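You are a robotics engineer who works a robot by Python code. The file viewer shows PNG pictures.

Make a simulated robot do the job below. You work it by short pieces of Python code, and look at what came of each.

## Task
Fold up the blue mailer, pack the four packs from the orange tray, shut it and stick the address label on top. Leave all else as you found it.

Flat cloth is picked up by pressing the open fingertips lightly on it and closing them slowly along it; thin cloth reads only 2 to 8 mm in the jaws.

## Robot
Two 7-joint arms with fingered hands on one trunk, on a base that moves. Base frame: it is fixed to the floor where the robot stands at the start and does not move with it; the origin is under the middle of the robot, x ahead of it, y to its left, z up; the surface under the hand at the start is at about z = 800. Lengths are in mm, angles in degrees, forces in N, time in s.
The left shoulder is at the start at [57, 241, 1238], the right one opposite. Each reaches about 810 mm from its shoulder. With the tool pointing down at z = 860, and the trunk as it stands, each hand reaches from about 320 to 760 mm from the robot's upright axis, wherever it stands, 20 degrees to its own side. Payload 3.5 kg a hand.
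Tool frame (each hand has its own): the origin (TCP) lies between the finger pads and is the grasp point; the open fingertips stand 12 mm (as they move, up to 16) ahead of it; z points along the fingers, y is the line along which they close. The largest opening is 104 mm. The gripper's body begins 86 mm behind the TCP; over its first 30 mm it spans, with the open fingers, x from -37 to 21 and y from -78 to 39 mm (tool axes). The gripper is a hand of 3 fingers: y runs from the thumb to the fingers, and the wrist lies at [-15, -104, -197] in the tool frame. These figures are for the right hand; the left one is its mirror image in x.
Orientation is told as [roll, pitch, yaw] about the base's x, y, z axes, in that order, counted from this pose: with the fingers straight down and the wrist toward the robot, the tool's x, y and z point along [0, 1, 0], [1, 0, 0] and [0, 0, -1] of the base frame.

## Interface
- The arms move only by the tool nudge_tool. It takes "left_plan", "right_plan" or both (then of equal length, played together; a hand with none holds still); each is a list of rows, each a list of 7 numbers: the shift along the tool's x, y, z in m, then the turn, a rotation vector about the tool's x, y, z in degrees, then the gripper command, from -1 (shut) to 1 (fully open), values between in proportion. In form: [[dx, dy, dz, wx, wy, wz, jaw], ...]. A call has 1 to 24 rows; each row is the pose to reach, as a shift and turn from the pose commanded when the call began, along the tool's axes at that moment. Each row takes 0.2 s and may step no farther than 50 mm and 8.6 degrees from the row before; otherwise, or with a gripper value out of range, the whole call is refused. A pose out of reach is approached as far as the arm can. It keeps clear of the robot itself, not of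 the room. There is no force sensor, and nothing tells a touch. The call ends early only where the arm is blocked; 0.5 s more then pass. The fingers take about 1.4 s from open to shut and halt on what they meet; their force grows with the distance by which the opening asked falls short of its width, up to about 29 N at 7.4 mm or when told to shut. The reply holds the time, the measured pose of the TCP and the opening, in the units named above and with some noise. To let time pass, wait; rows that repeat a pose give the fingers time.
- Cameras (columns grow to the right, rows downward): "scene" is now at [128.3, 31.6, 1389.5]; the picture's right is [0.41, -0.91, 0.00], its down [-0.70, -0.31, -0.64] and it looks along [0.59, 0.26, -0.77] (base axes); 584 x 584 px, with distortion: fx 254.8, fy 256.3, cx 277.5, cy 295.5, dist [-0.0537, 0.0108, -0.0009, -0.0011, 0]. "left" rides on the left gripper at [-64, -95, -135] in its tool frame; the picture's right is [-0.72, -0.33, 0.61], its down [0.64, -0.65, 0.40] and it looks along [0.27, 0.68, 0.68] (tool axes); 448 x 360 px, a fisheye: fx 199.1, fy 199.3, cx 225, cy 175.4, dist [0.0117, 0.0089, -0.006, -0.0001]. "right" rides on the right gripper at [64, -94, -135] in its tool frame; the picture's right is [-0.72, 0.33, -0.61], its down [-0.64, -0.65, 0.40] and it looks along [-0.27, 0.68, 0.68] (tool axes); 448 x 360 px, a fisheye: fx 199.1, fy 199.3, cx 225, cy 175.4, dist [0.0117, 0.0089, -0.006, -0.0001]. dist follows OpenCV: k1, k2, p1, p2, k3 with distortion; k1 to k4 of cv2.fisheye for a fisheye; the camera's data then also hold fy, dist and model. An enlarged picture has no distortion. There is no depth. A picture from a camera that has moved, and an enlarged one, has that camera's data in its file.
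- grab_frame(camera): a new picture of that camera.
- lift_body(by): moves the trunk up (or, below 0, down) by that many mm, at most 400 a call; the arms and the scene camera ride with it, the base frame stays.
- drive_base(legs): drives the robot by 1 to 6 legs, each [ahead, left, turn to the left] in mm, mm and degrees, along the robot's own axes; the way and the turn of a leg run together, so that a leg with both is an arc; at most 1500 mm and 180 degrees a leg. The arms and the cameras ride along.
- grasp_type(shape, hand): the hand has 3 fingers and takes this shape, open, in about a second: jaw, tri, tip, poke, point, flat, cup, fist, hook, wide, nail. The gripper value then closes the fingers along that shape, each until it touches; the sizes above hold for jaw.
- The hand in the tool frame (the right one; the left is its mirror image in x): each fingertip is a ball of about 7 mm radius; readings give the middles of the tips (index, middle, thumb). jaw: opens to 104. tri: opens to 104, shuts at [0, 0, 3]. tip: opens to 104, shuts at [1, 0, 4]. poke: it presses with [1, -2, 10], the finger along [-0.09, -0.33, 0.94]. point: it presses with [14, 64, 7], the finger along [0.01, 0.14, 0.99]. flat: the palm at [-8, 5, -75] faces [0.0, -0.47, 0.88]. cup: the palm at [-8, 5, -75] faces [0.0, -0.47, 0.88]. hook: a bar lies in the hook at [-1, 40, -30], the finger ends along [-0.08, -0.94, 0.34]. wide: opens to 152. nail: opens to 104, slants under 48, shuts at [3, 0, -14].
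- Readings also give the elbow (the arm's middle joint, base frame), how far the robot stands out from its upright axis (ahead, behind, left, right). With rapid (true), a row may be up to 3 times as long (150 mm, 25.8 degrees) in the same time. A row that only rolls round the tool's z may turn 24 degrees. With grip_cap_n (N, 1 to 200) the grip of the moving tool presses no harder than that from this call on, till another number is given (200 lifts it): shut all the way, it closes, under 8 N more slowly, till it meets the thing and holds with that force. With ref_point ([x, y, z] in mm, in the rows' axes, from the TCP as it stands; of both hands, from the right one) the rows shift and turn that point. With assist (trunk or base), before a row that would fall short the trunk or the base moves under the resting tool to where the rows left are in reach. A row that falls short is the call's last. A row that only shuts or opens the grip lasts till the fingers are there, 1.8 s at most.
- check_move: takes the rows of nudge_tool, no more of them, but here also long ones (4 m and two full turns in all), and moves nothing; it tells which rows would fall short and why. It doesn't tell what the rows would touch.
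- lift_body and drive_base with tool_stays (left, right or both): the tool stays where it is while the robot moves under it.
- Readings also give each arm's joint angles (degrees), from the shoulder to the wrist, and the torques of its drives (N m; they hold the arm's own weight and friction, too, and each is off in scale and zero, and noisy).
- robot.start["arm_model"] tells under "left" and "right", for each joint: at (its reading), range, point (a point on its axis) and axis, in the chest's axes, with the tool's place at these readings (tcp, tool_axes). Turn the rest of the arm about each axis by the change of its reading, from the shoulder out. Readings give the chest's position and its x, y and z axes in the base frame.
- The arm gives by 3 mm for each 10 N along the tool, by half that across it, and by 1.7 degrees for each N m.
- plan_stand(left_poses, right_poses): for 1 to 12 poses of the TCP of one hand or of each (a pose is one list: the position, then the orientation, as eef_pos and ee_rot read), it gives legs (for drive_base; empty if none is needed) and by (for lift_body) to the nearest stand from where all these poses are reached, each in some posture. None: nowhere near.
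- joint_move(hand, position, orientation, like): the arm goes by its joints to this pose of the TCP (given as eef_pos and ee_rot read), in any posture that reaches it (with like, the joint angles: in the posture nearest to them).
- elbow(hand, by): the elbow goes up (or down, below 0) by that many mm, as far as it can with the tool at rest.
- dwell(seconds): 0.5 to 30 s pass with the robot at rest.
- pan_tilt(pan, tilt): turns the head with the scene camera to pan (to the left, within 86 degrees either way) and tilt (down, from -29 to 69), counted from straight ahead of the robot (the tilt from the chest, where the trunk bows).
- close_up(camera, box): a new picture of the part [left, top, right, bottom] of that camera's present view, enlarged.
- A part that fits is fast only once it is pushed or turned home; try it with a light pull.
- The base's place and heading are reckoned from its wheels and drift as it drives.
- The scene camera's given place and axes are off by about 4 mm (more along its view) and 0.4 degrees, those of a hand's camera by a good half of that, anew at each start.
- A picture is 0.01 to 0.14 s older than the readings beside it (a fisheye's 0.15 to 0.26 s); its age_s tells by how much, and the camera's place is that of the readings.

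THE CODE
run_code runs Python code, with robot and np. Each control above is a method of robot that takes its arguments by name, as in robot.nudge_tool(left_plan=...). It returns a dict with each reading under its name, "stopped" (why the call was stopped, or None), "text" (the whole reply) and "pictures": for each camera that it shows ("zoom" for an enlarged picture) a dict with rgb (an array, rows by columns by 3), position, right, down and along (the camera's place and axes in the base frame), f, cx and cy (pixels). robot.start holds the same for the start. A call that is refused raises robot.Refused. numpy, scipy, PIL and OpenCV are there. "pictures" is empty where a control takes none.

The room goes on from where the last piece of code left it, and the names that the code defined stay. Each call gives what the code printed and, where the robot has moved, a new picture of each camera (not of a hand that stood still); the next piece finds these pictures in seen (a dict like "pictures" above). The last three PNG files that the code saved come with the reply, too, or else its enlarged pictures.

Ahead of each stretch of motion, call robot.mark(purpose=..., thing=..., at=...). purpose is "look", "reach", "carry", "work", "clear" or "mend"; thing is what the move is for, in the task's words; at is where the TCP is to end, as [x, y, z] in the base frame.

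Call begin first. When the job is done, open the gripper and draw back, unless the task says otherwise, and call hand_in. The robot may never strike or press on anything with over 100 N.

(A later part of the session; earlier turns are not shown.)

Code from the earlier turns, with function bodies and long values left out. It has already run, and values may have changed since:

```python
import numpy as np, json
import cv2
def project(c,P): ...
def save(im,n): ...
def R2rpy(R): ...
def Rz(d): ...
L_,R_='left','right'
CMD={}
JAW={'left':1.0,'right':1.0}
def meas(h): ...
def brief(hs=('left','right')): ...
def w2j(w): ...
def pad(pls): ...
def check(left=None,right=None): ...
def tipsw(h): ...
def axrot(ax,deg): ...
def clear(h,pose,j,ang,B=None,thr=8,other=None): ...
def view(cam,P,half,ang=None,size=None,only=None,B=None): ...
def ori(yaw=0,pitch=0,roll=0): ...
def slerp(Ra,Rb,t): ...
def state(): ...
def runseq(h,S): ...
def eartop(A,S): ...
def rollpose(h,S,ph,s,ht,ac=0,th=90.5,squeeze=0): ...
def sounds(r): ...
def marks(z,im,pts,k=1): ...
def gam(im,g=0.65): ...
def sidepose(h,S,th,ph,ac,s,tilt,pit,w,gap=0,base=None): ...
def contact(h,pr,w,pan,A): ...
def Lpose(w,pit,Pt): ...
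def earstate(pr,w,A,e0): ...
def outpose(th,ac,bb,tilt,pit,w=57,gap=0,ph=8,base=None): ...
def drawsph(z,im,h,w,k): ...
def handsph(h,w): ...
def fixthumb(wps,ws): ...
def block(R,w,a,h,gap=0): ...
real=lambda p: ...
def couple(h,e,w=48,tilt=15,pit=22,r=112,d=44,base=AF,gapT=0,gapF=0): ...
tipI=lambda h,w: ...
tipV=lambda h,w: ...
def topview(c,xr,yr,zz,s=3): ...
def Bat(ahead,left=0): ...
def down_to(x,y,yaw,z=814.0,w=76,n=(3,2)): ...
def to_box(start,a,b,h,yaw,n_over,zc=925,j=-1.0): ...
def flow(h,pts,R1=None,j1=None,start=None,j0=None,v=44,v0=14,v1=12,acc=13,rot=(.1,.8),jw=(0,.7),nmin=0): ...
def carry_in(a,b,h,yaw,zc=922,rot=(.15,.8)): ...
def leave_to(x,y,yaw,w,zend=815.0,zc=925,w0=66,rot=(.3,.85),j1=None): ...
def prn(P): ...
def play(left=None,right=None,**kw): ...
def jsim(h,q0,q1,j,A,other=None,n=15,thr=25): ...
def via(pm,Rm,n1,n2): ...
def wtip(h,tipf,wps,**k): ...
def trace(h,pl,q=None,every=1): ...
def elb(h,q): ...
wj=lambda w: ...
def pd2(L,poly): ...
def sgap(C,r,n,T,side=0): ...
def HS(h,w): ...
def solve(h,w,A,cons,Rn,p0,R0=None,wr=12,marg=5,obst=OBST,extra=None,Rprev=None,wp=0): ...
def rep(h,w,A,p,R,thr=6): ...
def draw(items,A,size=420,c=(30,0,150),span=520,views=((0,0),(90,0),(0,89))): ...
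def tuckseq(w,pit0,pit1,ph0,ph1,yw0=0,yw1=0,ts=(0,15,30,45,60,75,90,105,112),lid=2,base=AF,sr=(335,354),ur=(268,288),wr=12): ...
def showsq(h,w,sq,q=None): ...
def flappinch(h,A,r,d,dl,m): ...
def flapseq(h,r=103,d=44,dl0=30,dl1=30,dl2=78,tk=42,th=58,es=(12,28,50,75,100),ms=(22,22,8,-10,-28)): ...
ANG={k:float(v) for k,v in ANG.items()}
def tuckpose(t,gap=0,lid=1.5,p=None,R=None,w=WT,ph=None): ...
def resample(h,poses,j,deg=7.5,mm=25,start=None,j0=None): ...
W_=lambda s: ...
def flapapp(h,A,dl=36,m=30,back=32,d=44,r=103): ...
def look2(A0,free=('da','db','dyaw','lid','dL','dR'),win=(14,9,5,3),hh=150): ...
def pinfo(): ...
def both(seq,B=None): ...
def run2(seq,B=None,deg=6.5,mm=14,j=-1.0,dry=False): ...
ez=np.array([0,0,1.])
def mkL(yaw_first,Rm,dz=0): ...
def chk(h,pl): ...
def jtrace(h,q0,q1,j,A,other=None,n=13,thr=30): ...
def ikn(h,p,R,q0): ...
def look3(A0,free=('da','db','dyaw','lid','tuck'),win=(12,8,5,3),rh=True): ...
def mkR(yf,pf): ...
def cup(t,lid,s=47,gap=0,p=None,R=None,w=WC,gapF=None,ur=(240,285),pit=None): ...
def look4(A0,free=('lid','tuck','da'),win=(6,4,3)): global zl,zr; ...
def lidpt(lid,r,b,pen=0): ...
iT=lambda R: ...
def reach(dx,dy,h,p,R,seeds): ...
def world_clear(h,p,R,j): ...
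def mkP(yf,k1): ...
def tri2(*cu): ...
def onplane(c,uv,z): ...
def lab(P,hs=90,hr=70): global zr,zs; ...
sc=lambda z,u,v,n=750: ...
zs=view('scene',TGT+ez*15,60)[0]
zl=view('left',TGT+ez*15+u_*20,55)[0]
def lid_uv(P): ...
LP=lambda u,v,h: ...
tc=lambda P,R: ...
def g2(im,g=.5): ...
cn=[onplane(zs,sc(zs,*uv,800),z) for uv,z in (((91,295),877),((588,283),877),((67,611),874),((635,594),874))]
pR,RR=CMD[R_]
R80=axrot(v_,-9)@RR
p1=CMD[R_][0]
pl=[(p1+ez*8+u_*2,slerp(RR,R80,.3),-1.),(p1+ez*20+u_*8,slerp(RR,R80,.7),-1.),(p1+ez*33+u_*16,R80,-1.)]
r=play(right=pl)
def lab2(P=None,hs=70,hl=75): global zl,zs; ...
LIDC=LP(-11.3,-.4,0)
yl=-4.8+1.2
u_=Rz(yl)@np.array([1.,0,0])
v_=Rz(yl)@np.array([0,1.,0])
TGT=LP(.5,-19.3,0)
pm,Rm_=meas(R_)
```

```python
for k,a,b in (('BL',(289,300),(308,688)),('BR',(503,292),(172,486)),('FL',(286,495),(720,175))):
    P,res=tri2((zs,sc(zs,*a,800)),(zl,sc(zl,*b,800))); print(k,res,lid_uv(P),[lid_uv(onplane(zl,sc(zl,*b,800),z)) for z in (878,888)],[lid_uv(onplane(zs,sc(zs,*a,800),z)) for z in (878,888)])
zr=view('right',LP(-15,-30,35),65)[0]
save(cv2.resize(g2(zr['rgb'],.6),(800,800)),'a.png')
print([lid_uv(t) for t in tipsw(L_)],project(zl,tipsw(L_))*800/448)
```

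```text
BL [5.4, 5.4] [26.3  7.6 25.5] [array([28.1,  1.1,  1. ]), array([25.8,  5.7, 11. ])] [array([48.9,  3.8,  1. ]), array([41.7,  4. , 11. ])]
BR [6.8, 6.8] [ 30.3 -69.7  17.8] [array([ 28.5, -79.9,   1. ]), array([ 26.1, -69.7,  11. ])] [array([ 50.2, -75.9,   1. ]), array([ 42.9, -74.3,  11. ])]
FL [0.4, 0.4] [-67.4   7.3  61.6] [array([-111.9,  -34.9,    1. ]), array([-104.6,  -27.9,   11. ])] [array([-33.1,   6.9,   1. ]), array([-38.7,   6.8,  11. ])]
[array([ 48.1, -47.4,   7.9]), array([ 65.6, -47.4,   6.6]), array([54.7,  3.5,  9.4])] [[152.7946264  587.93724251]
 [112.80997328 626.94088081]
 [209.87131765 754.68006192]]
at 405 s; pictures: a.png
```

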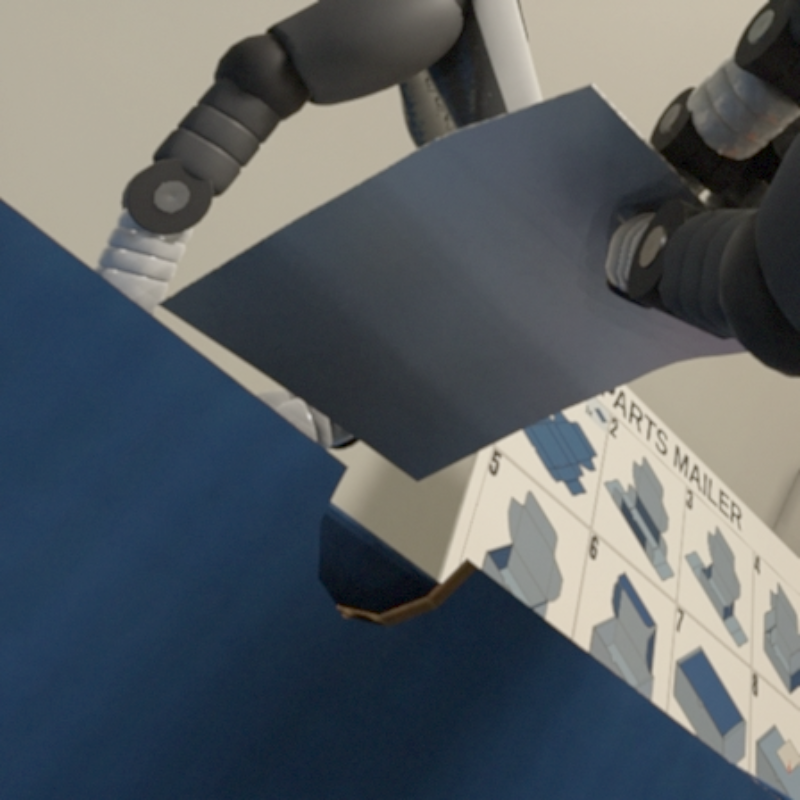

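```python
RLp=Rz(yl)@ori(-90,-1.5); pL,RL_=CMD[L_]; pc,Rc=CMD[R_]; pm,Rm_=meas(R_)
d=LP(-30,-17.6,63)-(pm+3*Rm_[:,2])
plL=[(pL+ez*10,RL_,JAW[L_]),(pL+ez*32,slerp(RL_,RLp,.5),JAW[L_]),(LP(56,-19,62),RLp,JAW[L_]),(LP(54,-19,70),RLp,JAW[L_])]
plR=[(pc,Rc,-1.),(pc+d*.1,Rc,-1.),(pc+d*.4,Rc,-1.),(pc+d*.75,Rc,-1.),(pc+d*.95,Rc,-1.),(pc+d,Rc,-1.),(pc+d,Rc,-1.)]
robot.mark(purpose='mend',thing='address label: lay it again',at=list(np.round(LP(-40,-18,28))))
r=play(plL,plR); brief((L_,R_))
lab2(LP(5,-19,30),60,70)
```

```text
left pos [682.4 113.9 945.1] rot [0.1, 1.3, -93.9] w 36.7 err [-0.  -0.9 -1.9] [-0.2 -0.1 -0.3] q [74, 15, -71, 75, 87, -66, -37]
right pos [597.2 123.9 940.5] rot [-21.0, -80.3, 1.3] w 0.0 err [ 0.9 -0.4 -0.8] [-0.1 -0.1  0. ] q [24, 7, -84, 83, 82, 97, -86]
t 407.0 stopped None
at 407 s; pictures: scene, right, left, a.png
```

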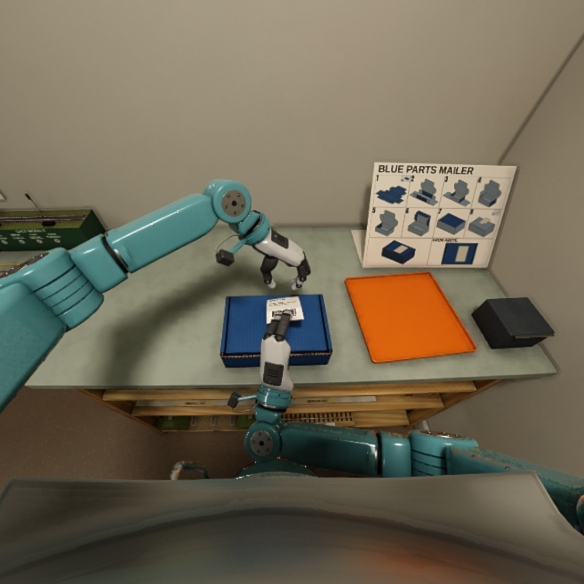

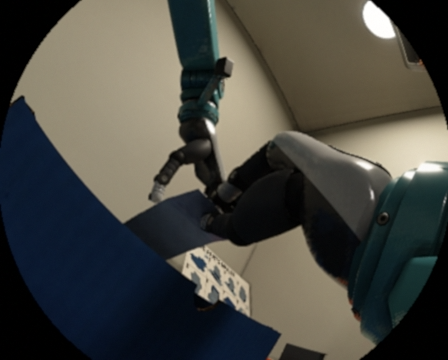

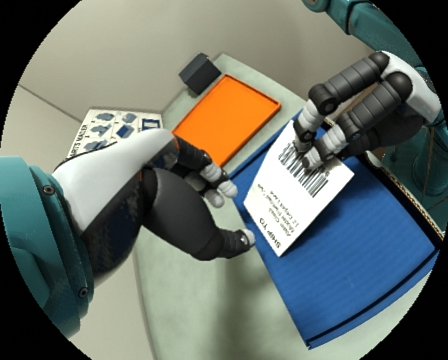

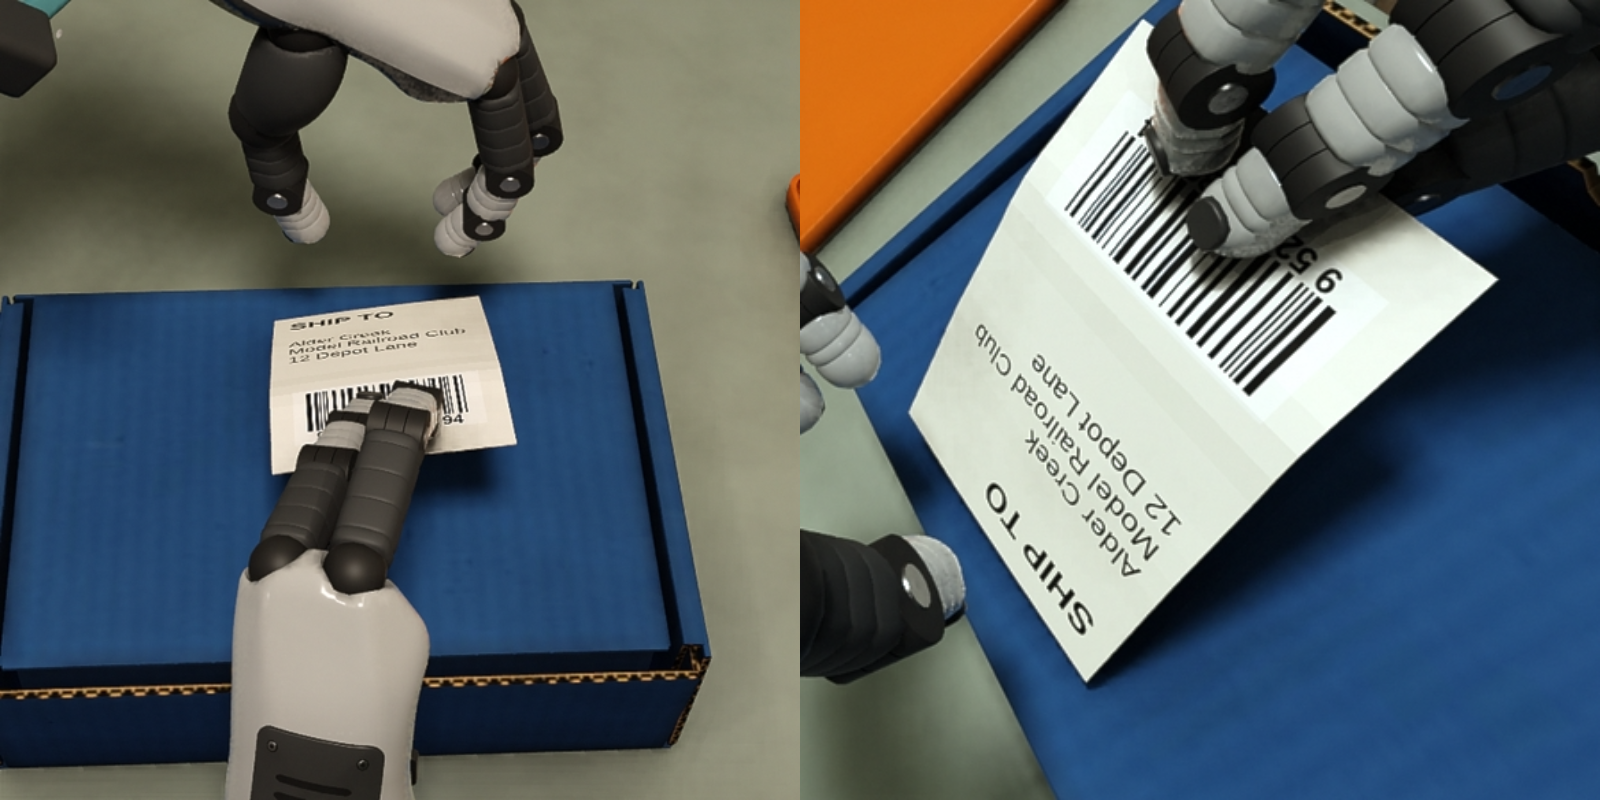

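```python
for k,a,b in (('BL',(274,321),(288,682)),('BR',(479,296),(108,412)),('FL',(272,474),(698,279)),('FR',(517,445),(345,19))):
    P,res=tri2((zs,sc(zs,*a,800)),(zl,sc(zl,*b,800))); print(k,res,lid_uv(P))
pm,Rm_=meas(R_); print('pinch',lid_uv(pm+3*Rm_[:,2]),[lid_uv(t) for t in tipsw(R_)],r['right_fingertips'])
```

```text
BL [0.1, 0.1] [54.6 19.1  9.7]
BR [0.2, 0.2] [ 59.  -56.4  15.8]
FL [0.1, 0.1] [-42.9  19.1  61.7]
FR [0.5, 0.5] [-39.4 -56.   68.3]
pinch [-28.8 -16.1  63. ] [array([-25.8, -10.6,  64.9]), array([-29. , -25.7,  69.9]), array([-30.2, -15.9,  54.6])] [[6.0, 2.4, 4.0], [-9.7, 6.6, 4.4], [0.3, -8.5, 2.9]]
at 407 s; pictures: none, as the robot has not moved
```

```python
pc,Rc=CMD[R_]; eo=pm-pc
Ra=Rz(-2.8)@axrot(u_,4.8)@Rc; Rb=axrot(v_,5)@Ra; Rd=axrot(v_,11)@Ra
tc=lambda P,R:P-3*R[:,2]-eo*.6
plR=[(tc(LP(u,-17.6,h),R),R,-1.) for u,h,R in ((-28.8,60,slerp(Rc,Ra,.7)),(-28.8,56,Ra),(-28.8,51,Ra),(-30.5,45,Ra),(-34,37,Rb),(-36.5,31,Rd),(-37,28.5,Rd))]; plR.append(plR[-1])
for p,R,j in plR: print(lid_uv(p),clear(R_,(p,R),j,ANG,thr=14))
plL=[(*CMD[L_],JAW[L_])]*3+[(LP(u,-19,h),RLp,JAW[L_]) for u,h in ((50,64),(42,52),(35,41),(33,36),(33,36))]
r=play(plL,plR); brief((L_,R_))
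lab2(LP(5,-19,15),60,65)
```

```text
[-32.2 -16.5  61. ] []
[-32.2 -16.5  57. ] []
[-32.2 -16.5  52. ] []
[-33.9 -16.5  46. ] ['front:th 13']
[-37.3 -16.5  38.3] ['front:th 12']
[-39.7 -16.5  32.6] ['front:th 11', 'lid:th 13']
[-40.2 -16.5  30.1] ['front:th 9', 'lid:th 11', 'tuck:th 12']
[-40.2 -16.5  30.1] ['front:th 9', 'lid:th 11', 'tuck:th 12']
left pos [662.4 115.5 910.5] rot [0.1, 1.4, -93.9] w 36.7 err [ 1.  -0.6 -2.5] [-0.1 -0.1 -0.3] q [69, 17, -73, 79, 83, -63, -36]
right pos [589.7 121.6 907.2] rot [-6.6, -68.9, -15.8] w 0.0 err [ 1.2 -1.6  0.1] [-0.   0.1  0.1] q [20, 5, -81, 85, 89, 96, -87]
t 408.8 stopped None
at 409 s; pictures: scene, right, left, a.png
```

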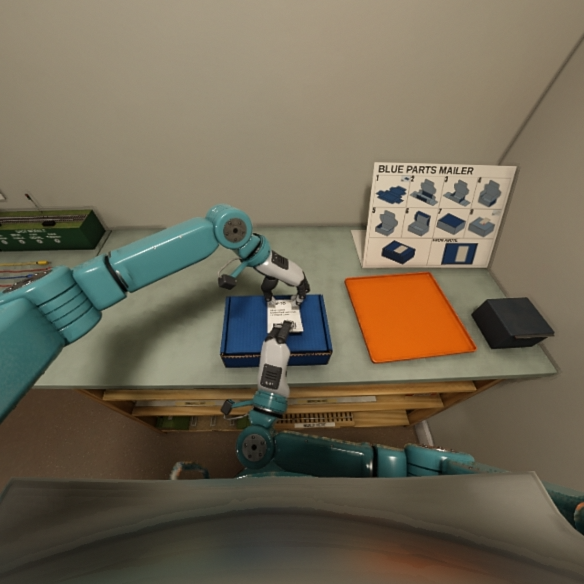

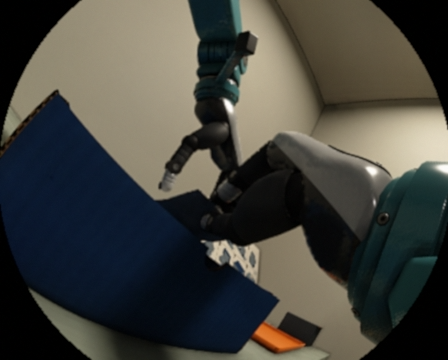

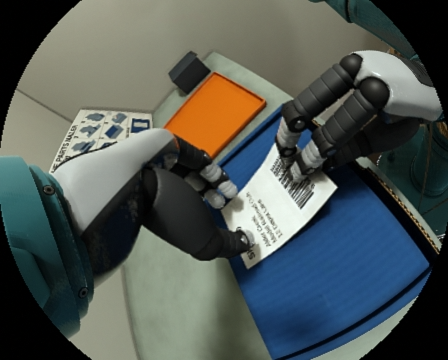

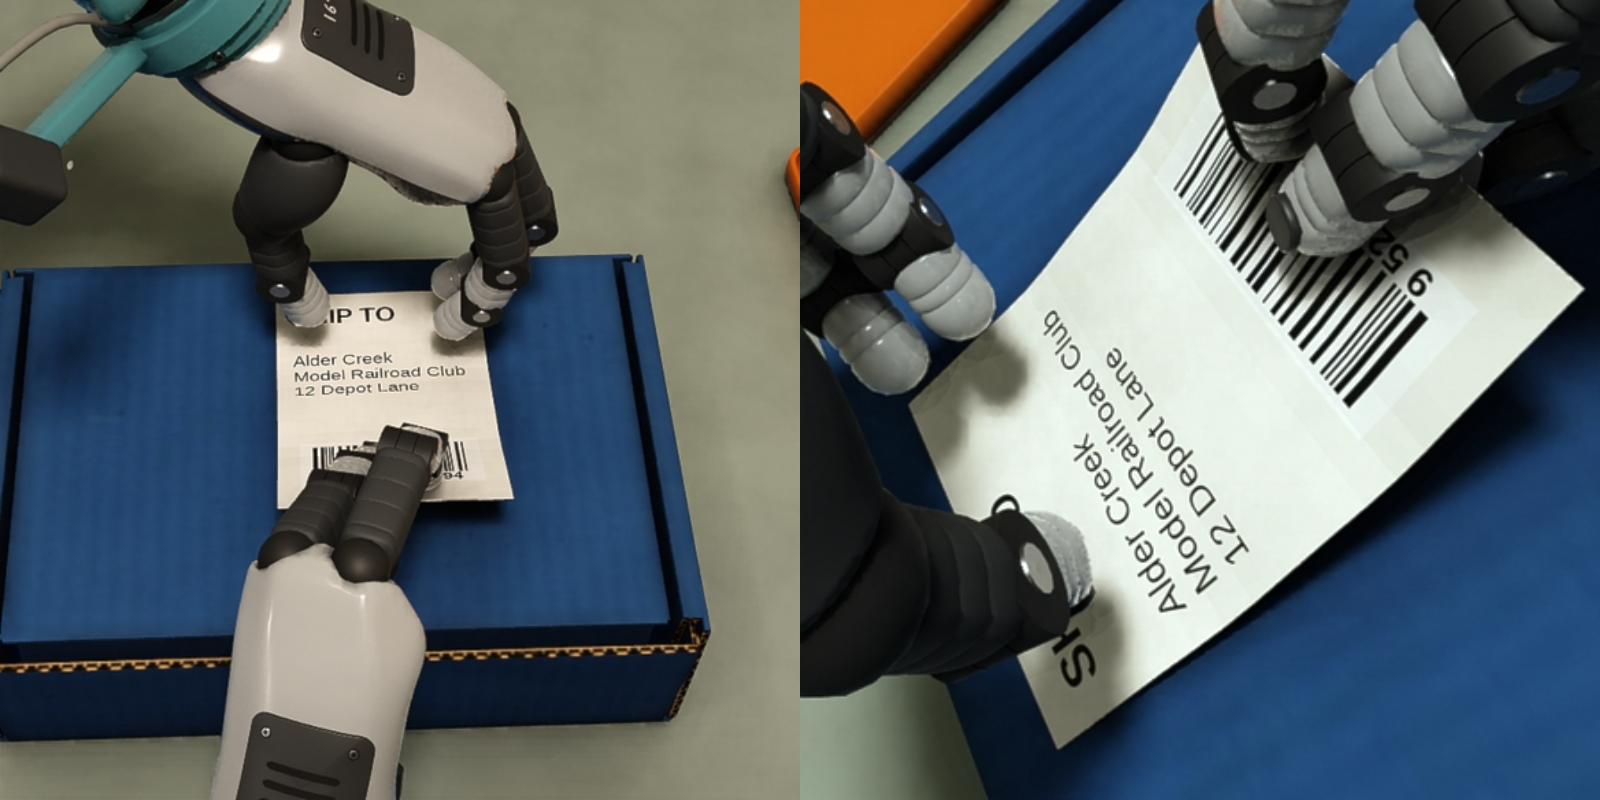

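```python
print('left cam',[lid_uv(onplane(zl,sc(zl,*b,800),879)) for b in ((257,748),(108,404))])
print('scene',[lid_uv(onplane(zs,sc(zs,*uv,800),z)) for uv,z in (((330,293),879),((430,291),879),((277,340),880),((484,340),880),((278,507),910),((513,499),910))])
P,res=tri2((zs,sc(zs,278,507,800)),(zl,sc(zl,784,288,800))); print('FL',lid_uv(P),res)
pR,RR=CMD[R_]; tb=tipsw(R_)[2]; print('thumb',lid_uv(tb),R2rpy(RR))
tT=lambda w:np.array([0,-8-w/2,2.5])
PL=LP(33,-19,4)
def peelpose(dp,u,h,w): 
    R=axrot(v_,dp)@RR; P=LP(u,lid_uv(tb)[1],h); return (P-R@tT(w),R,w2j(w))
pk=[peelpose(*a) for a in ((0,-38,22,10),(8,-38,21.5,11),(16,-37.5,21,12),(24,-37,20.5,12),(32,-37,20,12),(40,-37,19,12),(44,-41,18,12),(44,-50,17,12),(44,-65,19,12),(44,-85,28,12))]
for p,R,j in pk: print(lid_uv(p),clear(R_,(p,R),j,ANG,thr=25,other=(PL,RLp,JAW[L_])))
print(chk(R_,pk)); trace(R_,pk,every=3)
```

```text
left cam [array([58.7, 18. ,  2. ]), array([ 59.3, -56.7,   2. ])]
scene [array([60.7, -1.7,  2. ]), array([ 60.5, -39.2,   2. ]), array([39.1, 18.2,  3. ]), array([ 36.8, -57.4,   3. ]), array([-47.4,  18. ,  33. ]), array([-46.9, -57.4,  33. ])]
FL [-47.4  17.9  33.1] [0.1, 0.1]
thumb [-39.3 -18.   21.2] [ -6.39517665 -68.98128424 -16.12939162]
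[-35.7 -18.2  35. ] ['front:th 11', 'lid:th 12', 'tuck:th 13']
[-33.6 -18.3  34.5] ['front:th 18', 'lid:th 15', 'tuck:th 18']
[-31.1 -18.3  33.7] ['front:th 23', 'lid:thTip 15', 'tuck:th 20']
[-28.9 -18.3  32.2] ['lid:thTip 15', 'tuck:th 23', 'hand:idx 19']
[-27.3 -18.3  30.4] ['lid:thTip 14', 'hand:idx 13']
[-26.  -18.3  28. ] ['lid:thTip 13', 'hand:mid 6']
[-29.4 -18.3  26.2] ['lid:thTip 12', 'hand:mid 7']
[-38.4 -18.3  25.2] ['lid:thTip 12', 'tuck:thTip 19', 'hand:mid 15']
[-53.4 -18.3  27.2] ['front:thTip 21', 'lid:thTip 14', 'tuck:thTip 15']
[-73.4 -18.3  36.2] ['front:thTip 22']
(row 10: the arm would meet the robot's body; short by 20.0 mm and 0.0
0 [593. 121. 912.] [ -6. -69. -16.] [3, -2, -58, 86, 68, 76, -84] 0 21
3 [600. 121. 909.] [-14. -45. -10.] [3, -3, -56, 103, 97, 73, -116] 0 20
6 [599. 121. 903.] [-16. -25.  -9.] [10, -6, -54, 108, 120, 86, -137] 0 17
9 [555. 123. 913.] [-16. -25.  -9.] [2, -7, -58, 115, 114, 87, -139] 0 16
at 409 s; pictures: scene
```

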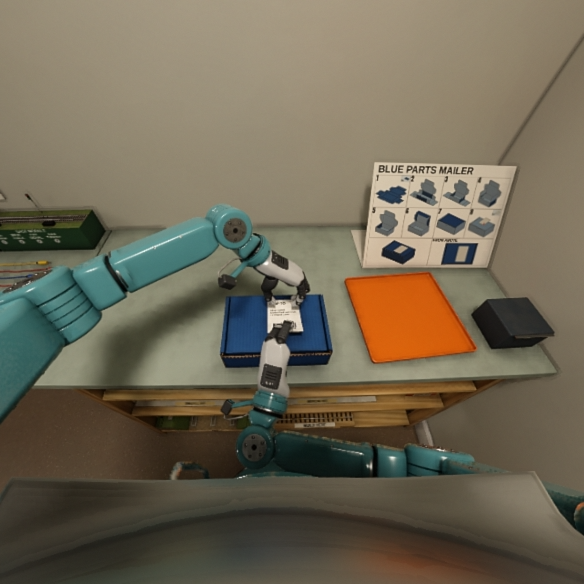

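```python
robot.mark(purpose='work',thing='address label: press its far end on the lid',at=list(np.round(LP(34,-19.5,10))))
jl=JAW[L_]
plL=[(LP(34,-19.5,h),RLp,jl) for h in (25,16,10,6,3)]
r=play(left=plL); print('L',(meas(L_)[0]-CMD[L_][0]).round(1),[lid_uv(t) for t in tipsw(L_)]); state()
robot.mark(purpose='clear',thing='address label: peel the right thumb off',at=list(np.round(LP(-45,-18,26))))
pk=[peelpose(*a) for a in ((0,-38.5,21.5,10),(8,-38,21.5,11),(16,-37.5,21,12),(24,-37,20.5,12),(32,-37,20,12),(40,-37,19.5,12),(40,-37,19.5,12))]
r=play(right=pk); state()
lab2(LP(-5,-19,15),60,70)
```

```text
L [-0.6 -3.2  8.6] [array([ 27.5, -45.6,   6.9]), array([ 44.5, -45.7,   7.9]), array([32.5,  3.5,  9.1])]
left tcp [ 36.6 -22.7  85.9] err [-0.4 -3.2  8.6] w 36.1 F [  2.9  -0.1 -18.4] tips [[31, -46, 81], [48, -46, 82], [36, 3, 83]] q [67, 16, -73, 76, 83, -61, -38]
right tcp [-36.  -18.3 104.6] err [ 1.2 -1.9  0.2] w 0.0 F [-3.6  1.2  1.3] tips [[-30, -14, 105], [-33, -29, 110], [-36, -18, 96]] q [20, 5, -81, 85, 89, 96, -87]
t 410.3 None
left tcp [ 36.4 -22.   86.8] err [-0.6 -2.5  9.5] w 34.4 F [  2.6  -2.1 -18.7] tips [[31, -49, 82], [48, -46, 83], [37, 5, 84]] q [67, 16, -73, 76, 83, -60, -38]
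right tcp [-24.4 -18.5 103.1] err [-1.4 -0.2  0.3] w 16.1 F [ 1.2  0.2 -0.5] tips [[-10, -14, 105], [-14, -30, 109], [-38, -19, 92]] q [19, 0, -64, 107, 125, 94, -127]
t 412.2 None
at 412 s; pictures: scene, right, left, a.png
```

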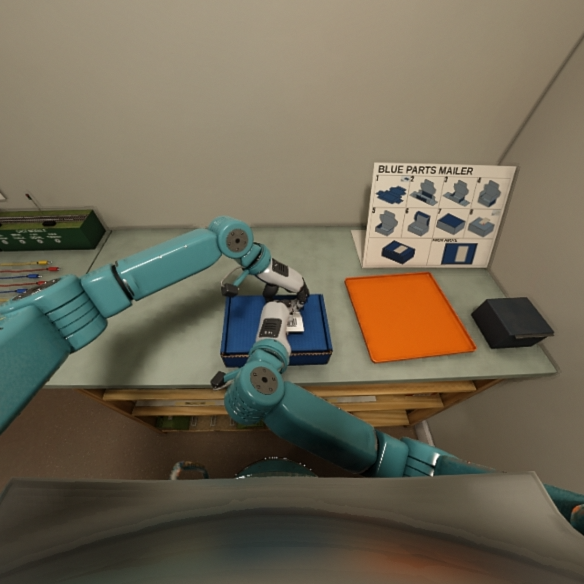

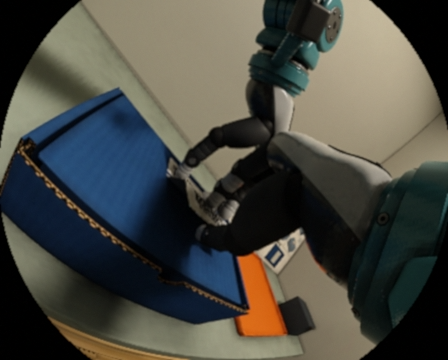

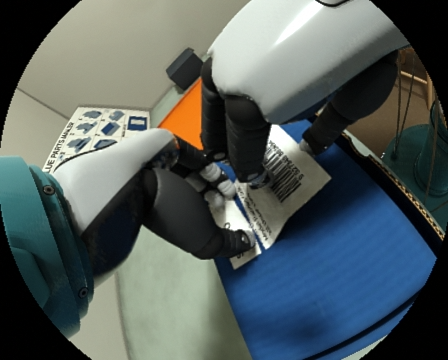

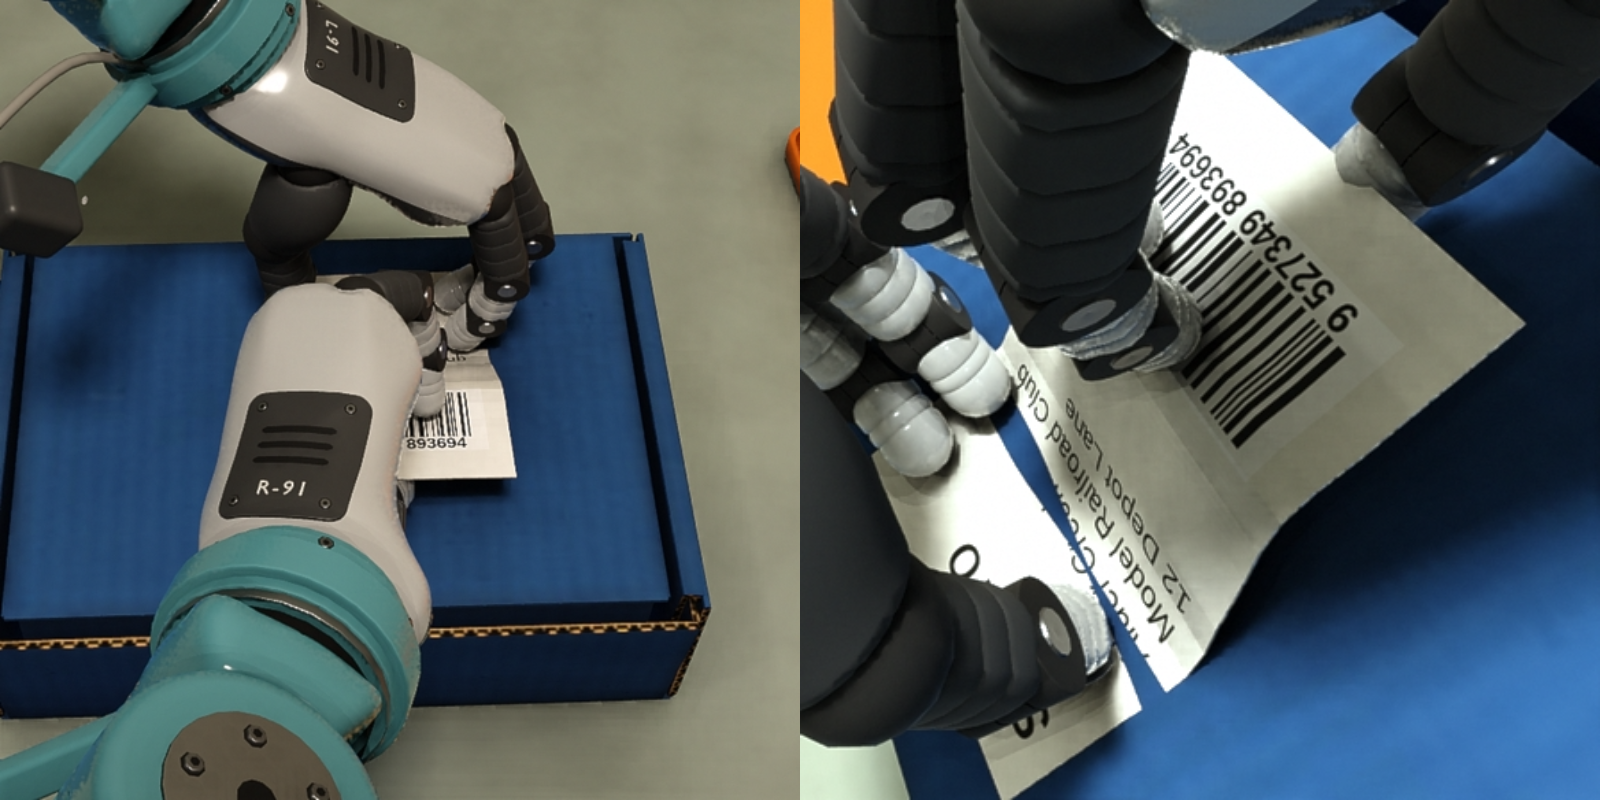

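```python
pk=[peelpose(*a) for a in ((40,-41,18,12),(40,-46,16.5,12),(40,-51,15.5,12),(40,-56,15,12),(40,-60,15,12),(40,-60,15,12))]
r=play(right=pk); state()
lab2(LP(-10,-19,15),60,75)
```

```text
left tcp [ 35.4 -24.1  85.4] err [-1.6 -4.6  8.1] w 36.9 F [  0.6   3.7 -15. ] tips [[29, -49, 82], [47, -50, 83], [35, -2, 83]] q [67, 16, -73, 76, 83, -60, -38]
right tcp [-45.7 -19.4  98.4] err [ 0.3 -1.1  0.1] w 9.4 F [-2.2  0.2  1.9] tips [[-32, -16, 100], [-35, -33, 104], [-56, -20, 89]] q [16, 1, -66, 109, 122, 96, -126]
t 413.9 None
at 414 s; pictures: scene, right, a.png
```

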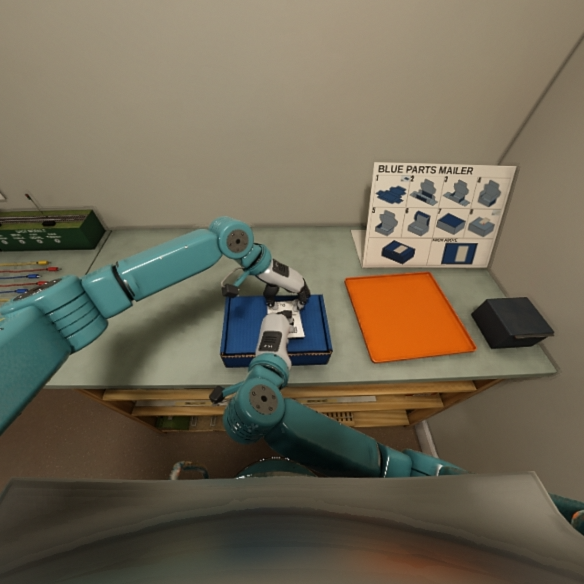

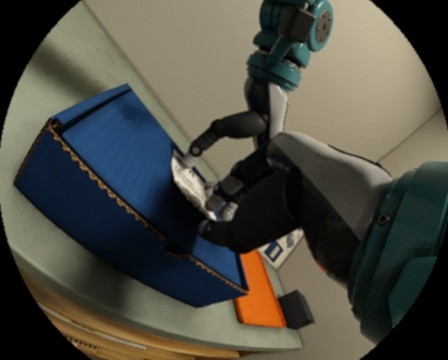

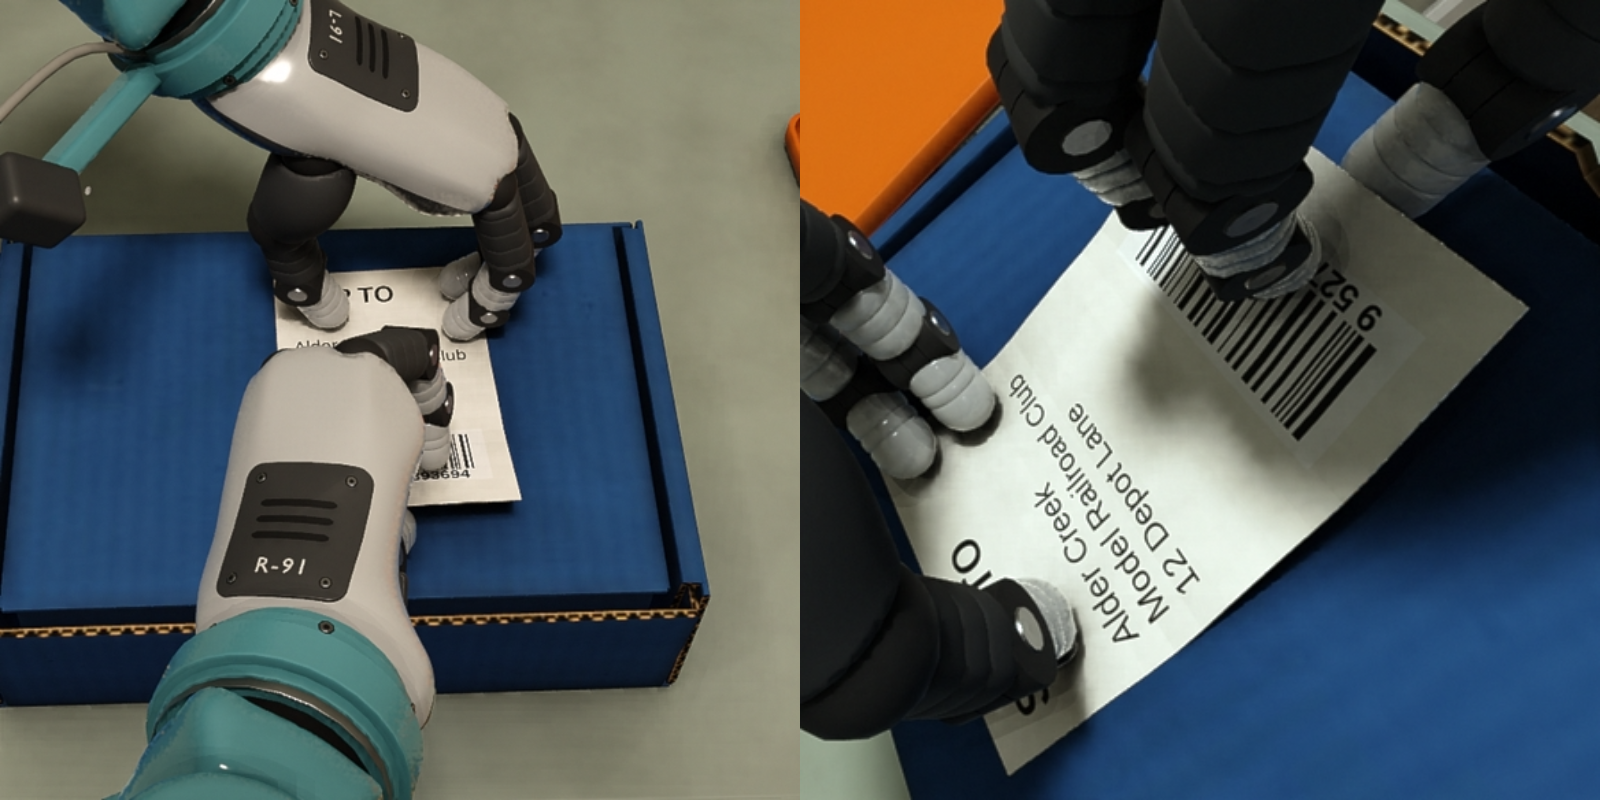

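```python
pk=[peelpose(*a) for a in ((40,-63,15,12),(40,-66,15,12),(40,-68,15,12),(40,-68,15,12))]
r=play(right=pk); state(); print(r['right_fingertips'])
lab2(LP(-10,-19,15),60,75)
```

```text
left tcp [ 36.4 -23.6  86.3] err [-0.6 -4.1  9. ] w 37.7 F [  2.    1.4 -17. ] tips [[30, -48, 83], [48, -49, 84], [37, 3, 84]] q [67, 16, -73, 76, 83, -60, -38]
right tcp [-54.8 -19.1  98.4] err [-0.9 -0.8  0.1] w 10.7 F [-1.3  0.1  1.2] tips [[-41, -16, 100], [-44, -33, 104], [-65, -19, 89]] q [20, 3, -71, 110, 125, 101, -123]
t 415.5 None
[[5.9, 12.7, 3.8], [-11.7, 13.0, 4.2], [-0.5, -13.6, 2.9]]
at 415 s; pictures: scene, right, a.png
```

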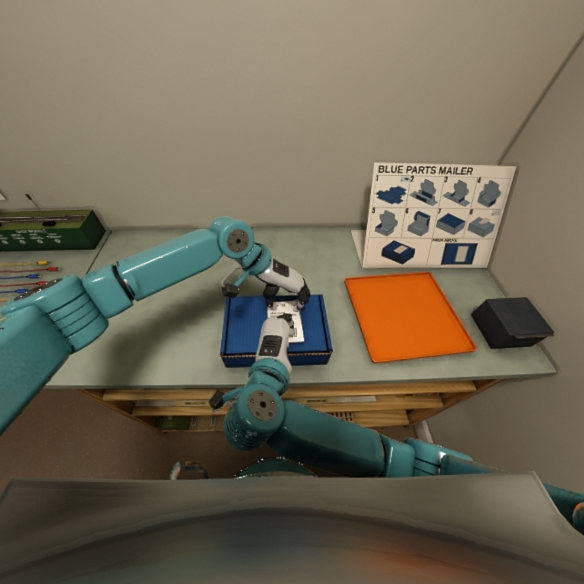

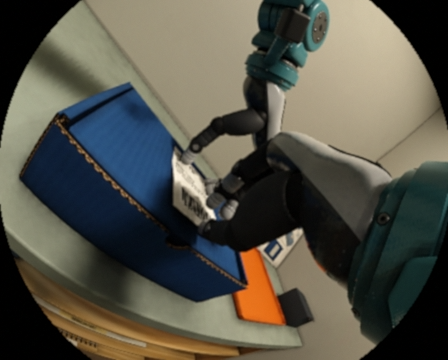

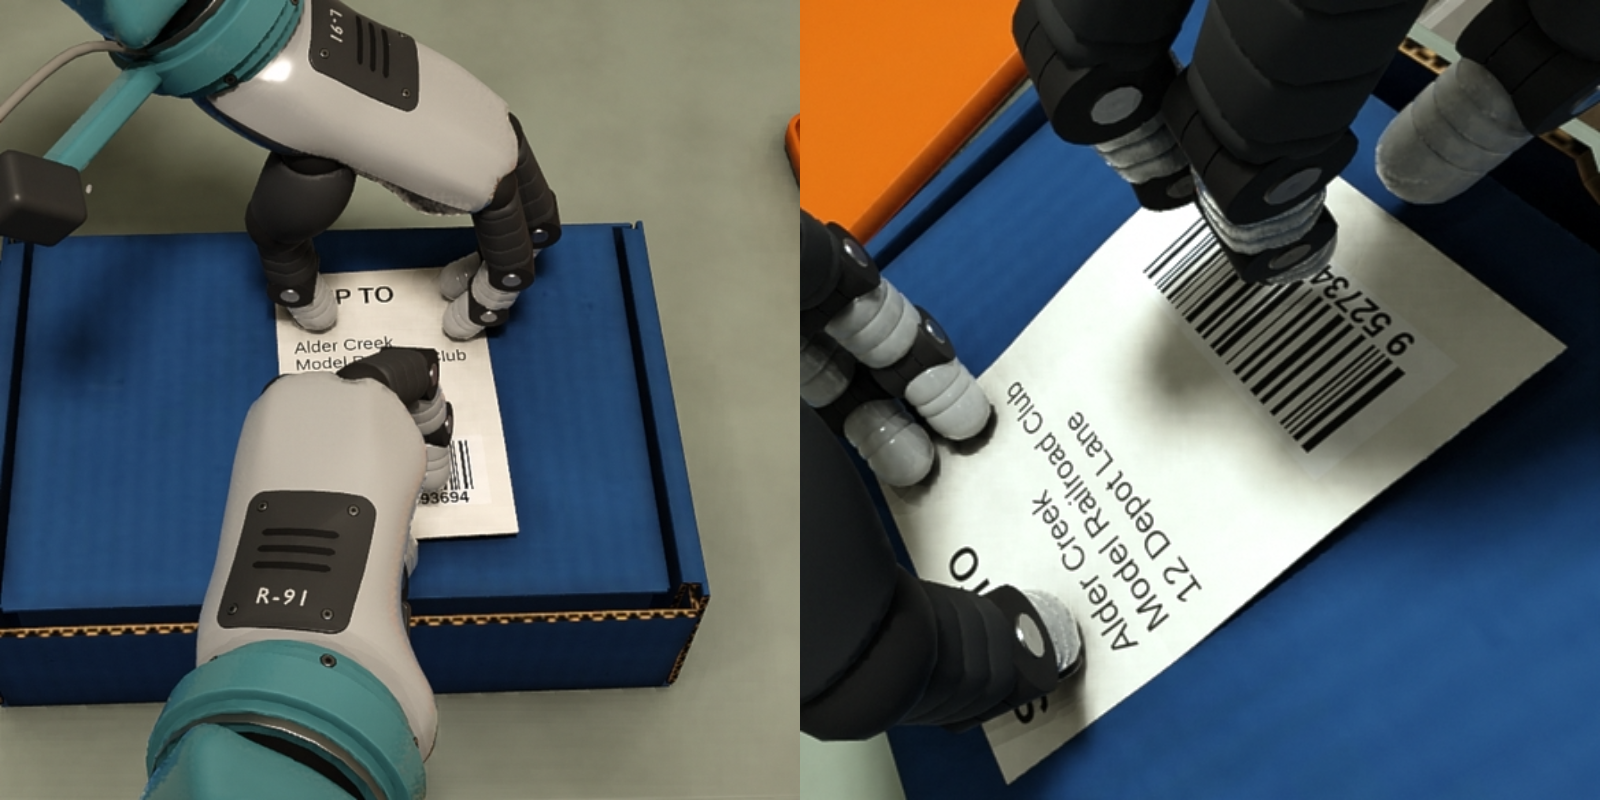

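```python
pR,RR=CMD[R_]
plR=flow(R_,[pR+ez*22-u_*3-v_*6,pR+ez*62-v_*70-u_*6,np.array([560,-130,1000.])],ori(-5,22),1.0,v0=10,v1=10,rot=(.2,1),jw=(.25,1))
WD=41; jd=w2j(WD); RLd=Rz(yl)@ori(-90,-2.5)
def dab(u,v=-18.2,hd=5.5,j=jd): return [(LP(u,v,19),RLd,j),(LP(u,v,11),RLd,j),(LP(u,v,hd),RLd,j),(LP(u,v,hd),RLd,j),(LP(u,v,13),RLd,j)]
pL,RL_=CMD[L_]
plL=[(pL+ez*8,RL_,JAW[L_]),(pL+ez*15+u_*3,RLd,JAW[L_])]+dab(48)+[(LP(33,-18.2,21),RLd,jd)]+dab(16)+[(LP(0,-18.2,22),RLd,jd)]+dab(-17,hd=4.5)+[(LP(-32,-18.2,22),RLd,jd)]+dab(-45,hd=3.5)
pls,n=pad({L_:plL,R_:plR}); print(len(plL),len(plR))
for a,b in list(zip(pls[L_],pls[R_]))[:12]: print(lid_uv(a[0]),lid_uv(b[0]),[s for s in clear(R_,b[:2],b[2],ANG,thr=14,other=a)])
check(plL,plR)
```

```text
25 10
[ 34.  -19.5  11. ] [-58.2 -19.9  32.9] []
[ 37.  -19.5  18. ] [-60.7 -28.2  51.9] []
[ 48.  -18.2  19. ] [-62.9 -54.4  71.5] []
[ 48.  -18.2  11. ] [-62.8 -91.5  87.1] []
[ 48.  -18.2   5.5] [ -60.9 -129.8   99.5] []
[ 48.  -18.2   5.5] [ -58.9 -168.7  110.1] []
[ 48.  -18.2  13. ] [ -56.6 -208.1  118. ] []
[ 33.  -18.2  21. ] [ -54.7 -240.8  121.8] []
[ 16.  -18.2  19. ] [ -53.4 -261.9  122.9] []
[ 16.  -18.2  11. ] [ -52.8 -271.   123. ] []
[ 16.  -18.2   5.5] [ -52.8 -271.   123. ] []
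[ 16.  -18.2   5.5] [ -52.8 -271.   123. ] []
left steps [18.4  1. ] 25
right steps [40.3  2.4] 25
right hand would fall short: row 1, 2, 3, 4, 5, 6, 7, 8, 9, 10, 11, 12, 13, 14, 15, 16, 17, 18, 19, 20, 21, 22, 23, 24 (row 1: the arm would meet the robot's body; short by 9.0 mm and 0.0 degrees; the last pose is in reach with the trunk moved by 50.0 mm; with assist the robot looks for a place from which the rows are in reach)
left fingertips at the last pose, as now bent (base frame): [[575.0, 97.0, 885.0], [592.0, 96.0, 886.0], [585.0, 149.0, 888.0]]
right fingertips at the last pose, as now bent (base frame): [[574.0, -126.0, 1001.0], [573.0, -143.0, 1001.0], [548.0, -130.0, 991.0]]
at 415 s; pictures: scene
```

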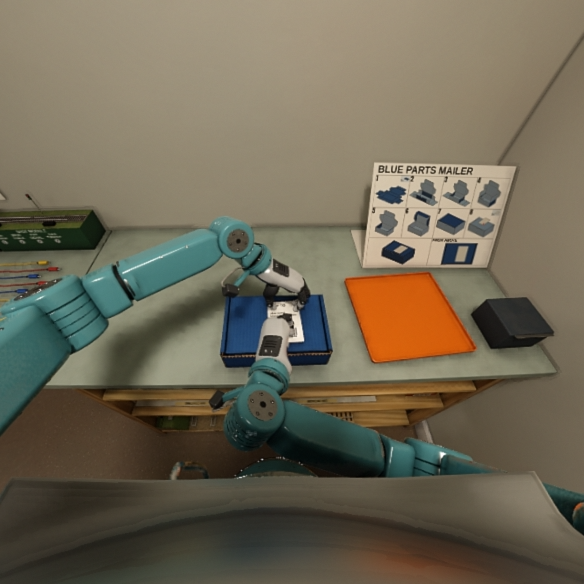

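```python
for a,b,c in (((0,-25,4),(2,-80,22),(575,-130,960)),((3,-15,8),(6,-70,30),(590,-130,970)),((6,-8,12),(10,-60,35),(600,-130,980))):
    pl=flow(R_,[pR+u_*a[0]+v_*a[1]+ez*a[2],pR+u_*b[0]+v_*b[1]+ez*b[2],np.array(c,float)],ori(-5,28),1.0,v0=10,v1=10,rot=(.3,1),jw=(.3,1))
    print(a,chk(R_,pl),[s for p,R,j in pl for s in clear(R_,(p,R),j,ANG,thr=8,other=(*CMD[L_],JAW[L_]))])
```

```text
(0, -25, 4) (row 7: joint 4 at its end (1 is at the shoulder); short by 12.0 mm an []
(3, -15, 8) (row 8: joint 4, 5 at its end (1 is at the shoulder); short by 21.0 mm []
(6, -8, 12) (row 8: joint 4, 5 at its end (1 is at the shoulder); short by 16.0 mm []
at 415 s; pictures: scene
```

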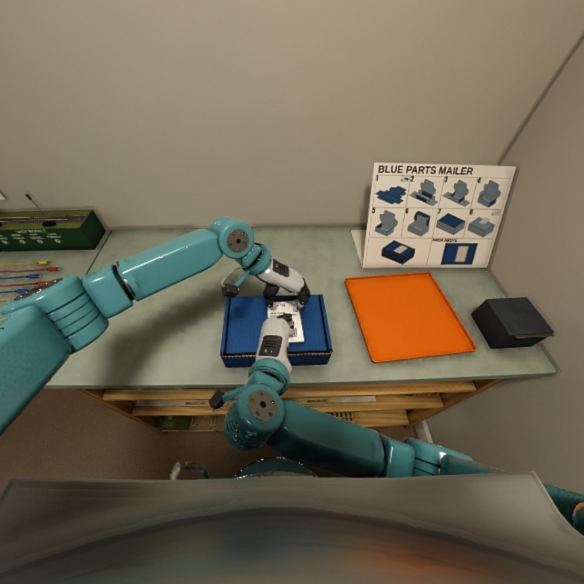

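```python
best=None
for pit,c in ((55,(610,-90,945)),(65,(610,-90,945)),(45,(620,-70,940))):
    pl=flow(R_,[pR+u_*2-v_*16+ez*8,pR+u_*6-v_*70+ez*28,np.array(c,float)],ori(-10,pit),1.0,v0=10,v1=10,rot=(.25,1),jw=(.45,1))
    o=chk(R_,pl); cl=[s for p,R,j in pl for s in clear(R_,(p,R),j,ANG,thr=7,other=(*CMD[L_],JAW[L_]))]+[s for p,R,j in pl for s in world_clear(R_,p,R,j)]
    print(pit,o,cl)
    if best is None and o=='ok' and not cl: best=pl
if best:
    robot.mark(purpose='work',thing='address label: press it down all over (right hand draws clear)',at=list(np.round(LP(-45,-18,10))))
    r=play(plL[:13],best); state()
    lab2(LP(0,-19,10),60,75)
```

```text
55 (row 3: the arm would meet the robot's body; short by 30.0 mm and 4.0  []
65 (row 3: the arm would meet the robot's body; short by 32.0 mm and 6.0  []
45 (row 3: the arm would meet the robot's body; short by 27.0 mm and 3.0  []
at 415 s; pictures: scene
```

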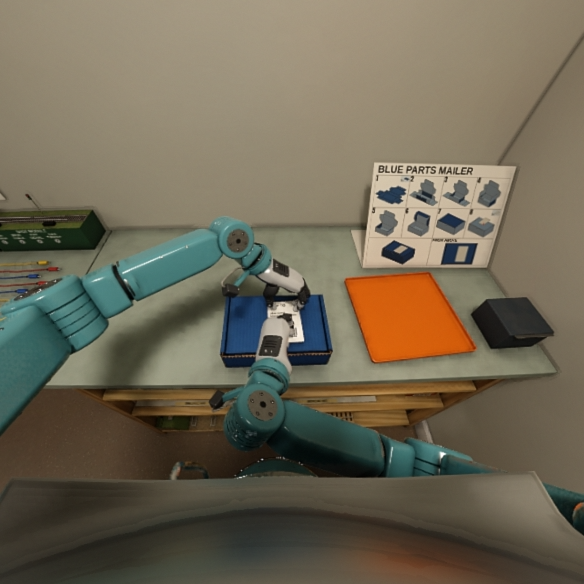

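```python
best=None
for Re_,c in ((RR,(630,-85,935)),(ori(-8,32),(640,-90,940)),(ori(0,30),(650,-90,940)),(RR,(650,-70,925))):
    pl=flow(R_,[pR+u_*2-v_*18+ez*7,pR+u_*9-v_*75+ez*22,np.array(c,float)],Re_,1.0,v0=10,v1=10,rot=(.5,1),jw=(.5,1))
    o=chk(R_,pl); cl=[s for p,R,j in pl for s in clear(R_,(p,R),j,ANG,thr=7,other=(*CMD[L_],JAW[L_]))]+[s for p,R,j in pl for s in world_clear(R_,p,R,j)]
    print(c,o,cl)
    if best is None and o=='ok' and not cl: best=pl
if best:
    robot.mark(purpose='work',thing='address label: press it down all over (right hand draws clear)',at=list(np.round(LP(-45,-18,10))))
    r=play(plL[:13],best); state()
    lab2(LP(0,-19,10),60,75)
```

```text
(630, -85, 935) ok []
(640, -90, 940) ok []
(650, -90, 940) (row 8: joint 5 at its end (1 is at the shoulder); short by 8.0 mm and []
(650, -70, 925) ok []
left tcp [ 19.4 -18.9  89. ] err [ 0.4 -0.7  1.7] w 40.5 F [ 0.3 -0.2 -3.9] tips [[12, -47, 84], [31, -46, 84], [21, 10, 87]] q [68, 18, -75, 82, 81, -61, -33]
right tcp [  17.1 -221.8  132.7] err [-0.1 -0.1  0.4] w 94.9 F [-4.4  0.8  3.1] tips [[70, -221, 158], [69, -238, 160], [-34, -218, 103]] q [18, 34, -45, 129, 151, 85, -128]
t 418.4 None
at 420 s; pictures: scene, right, left, a.png
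```

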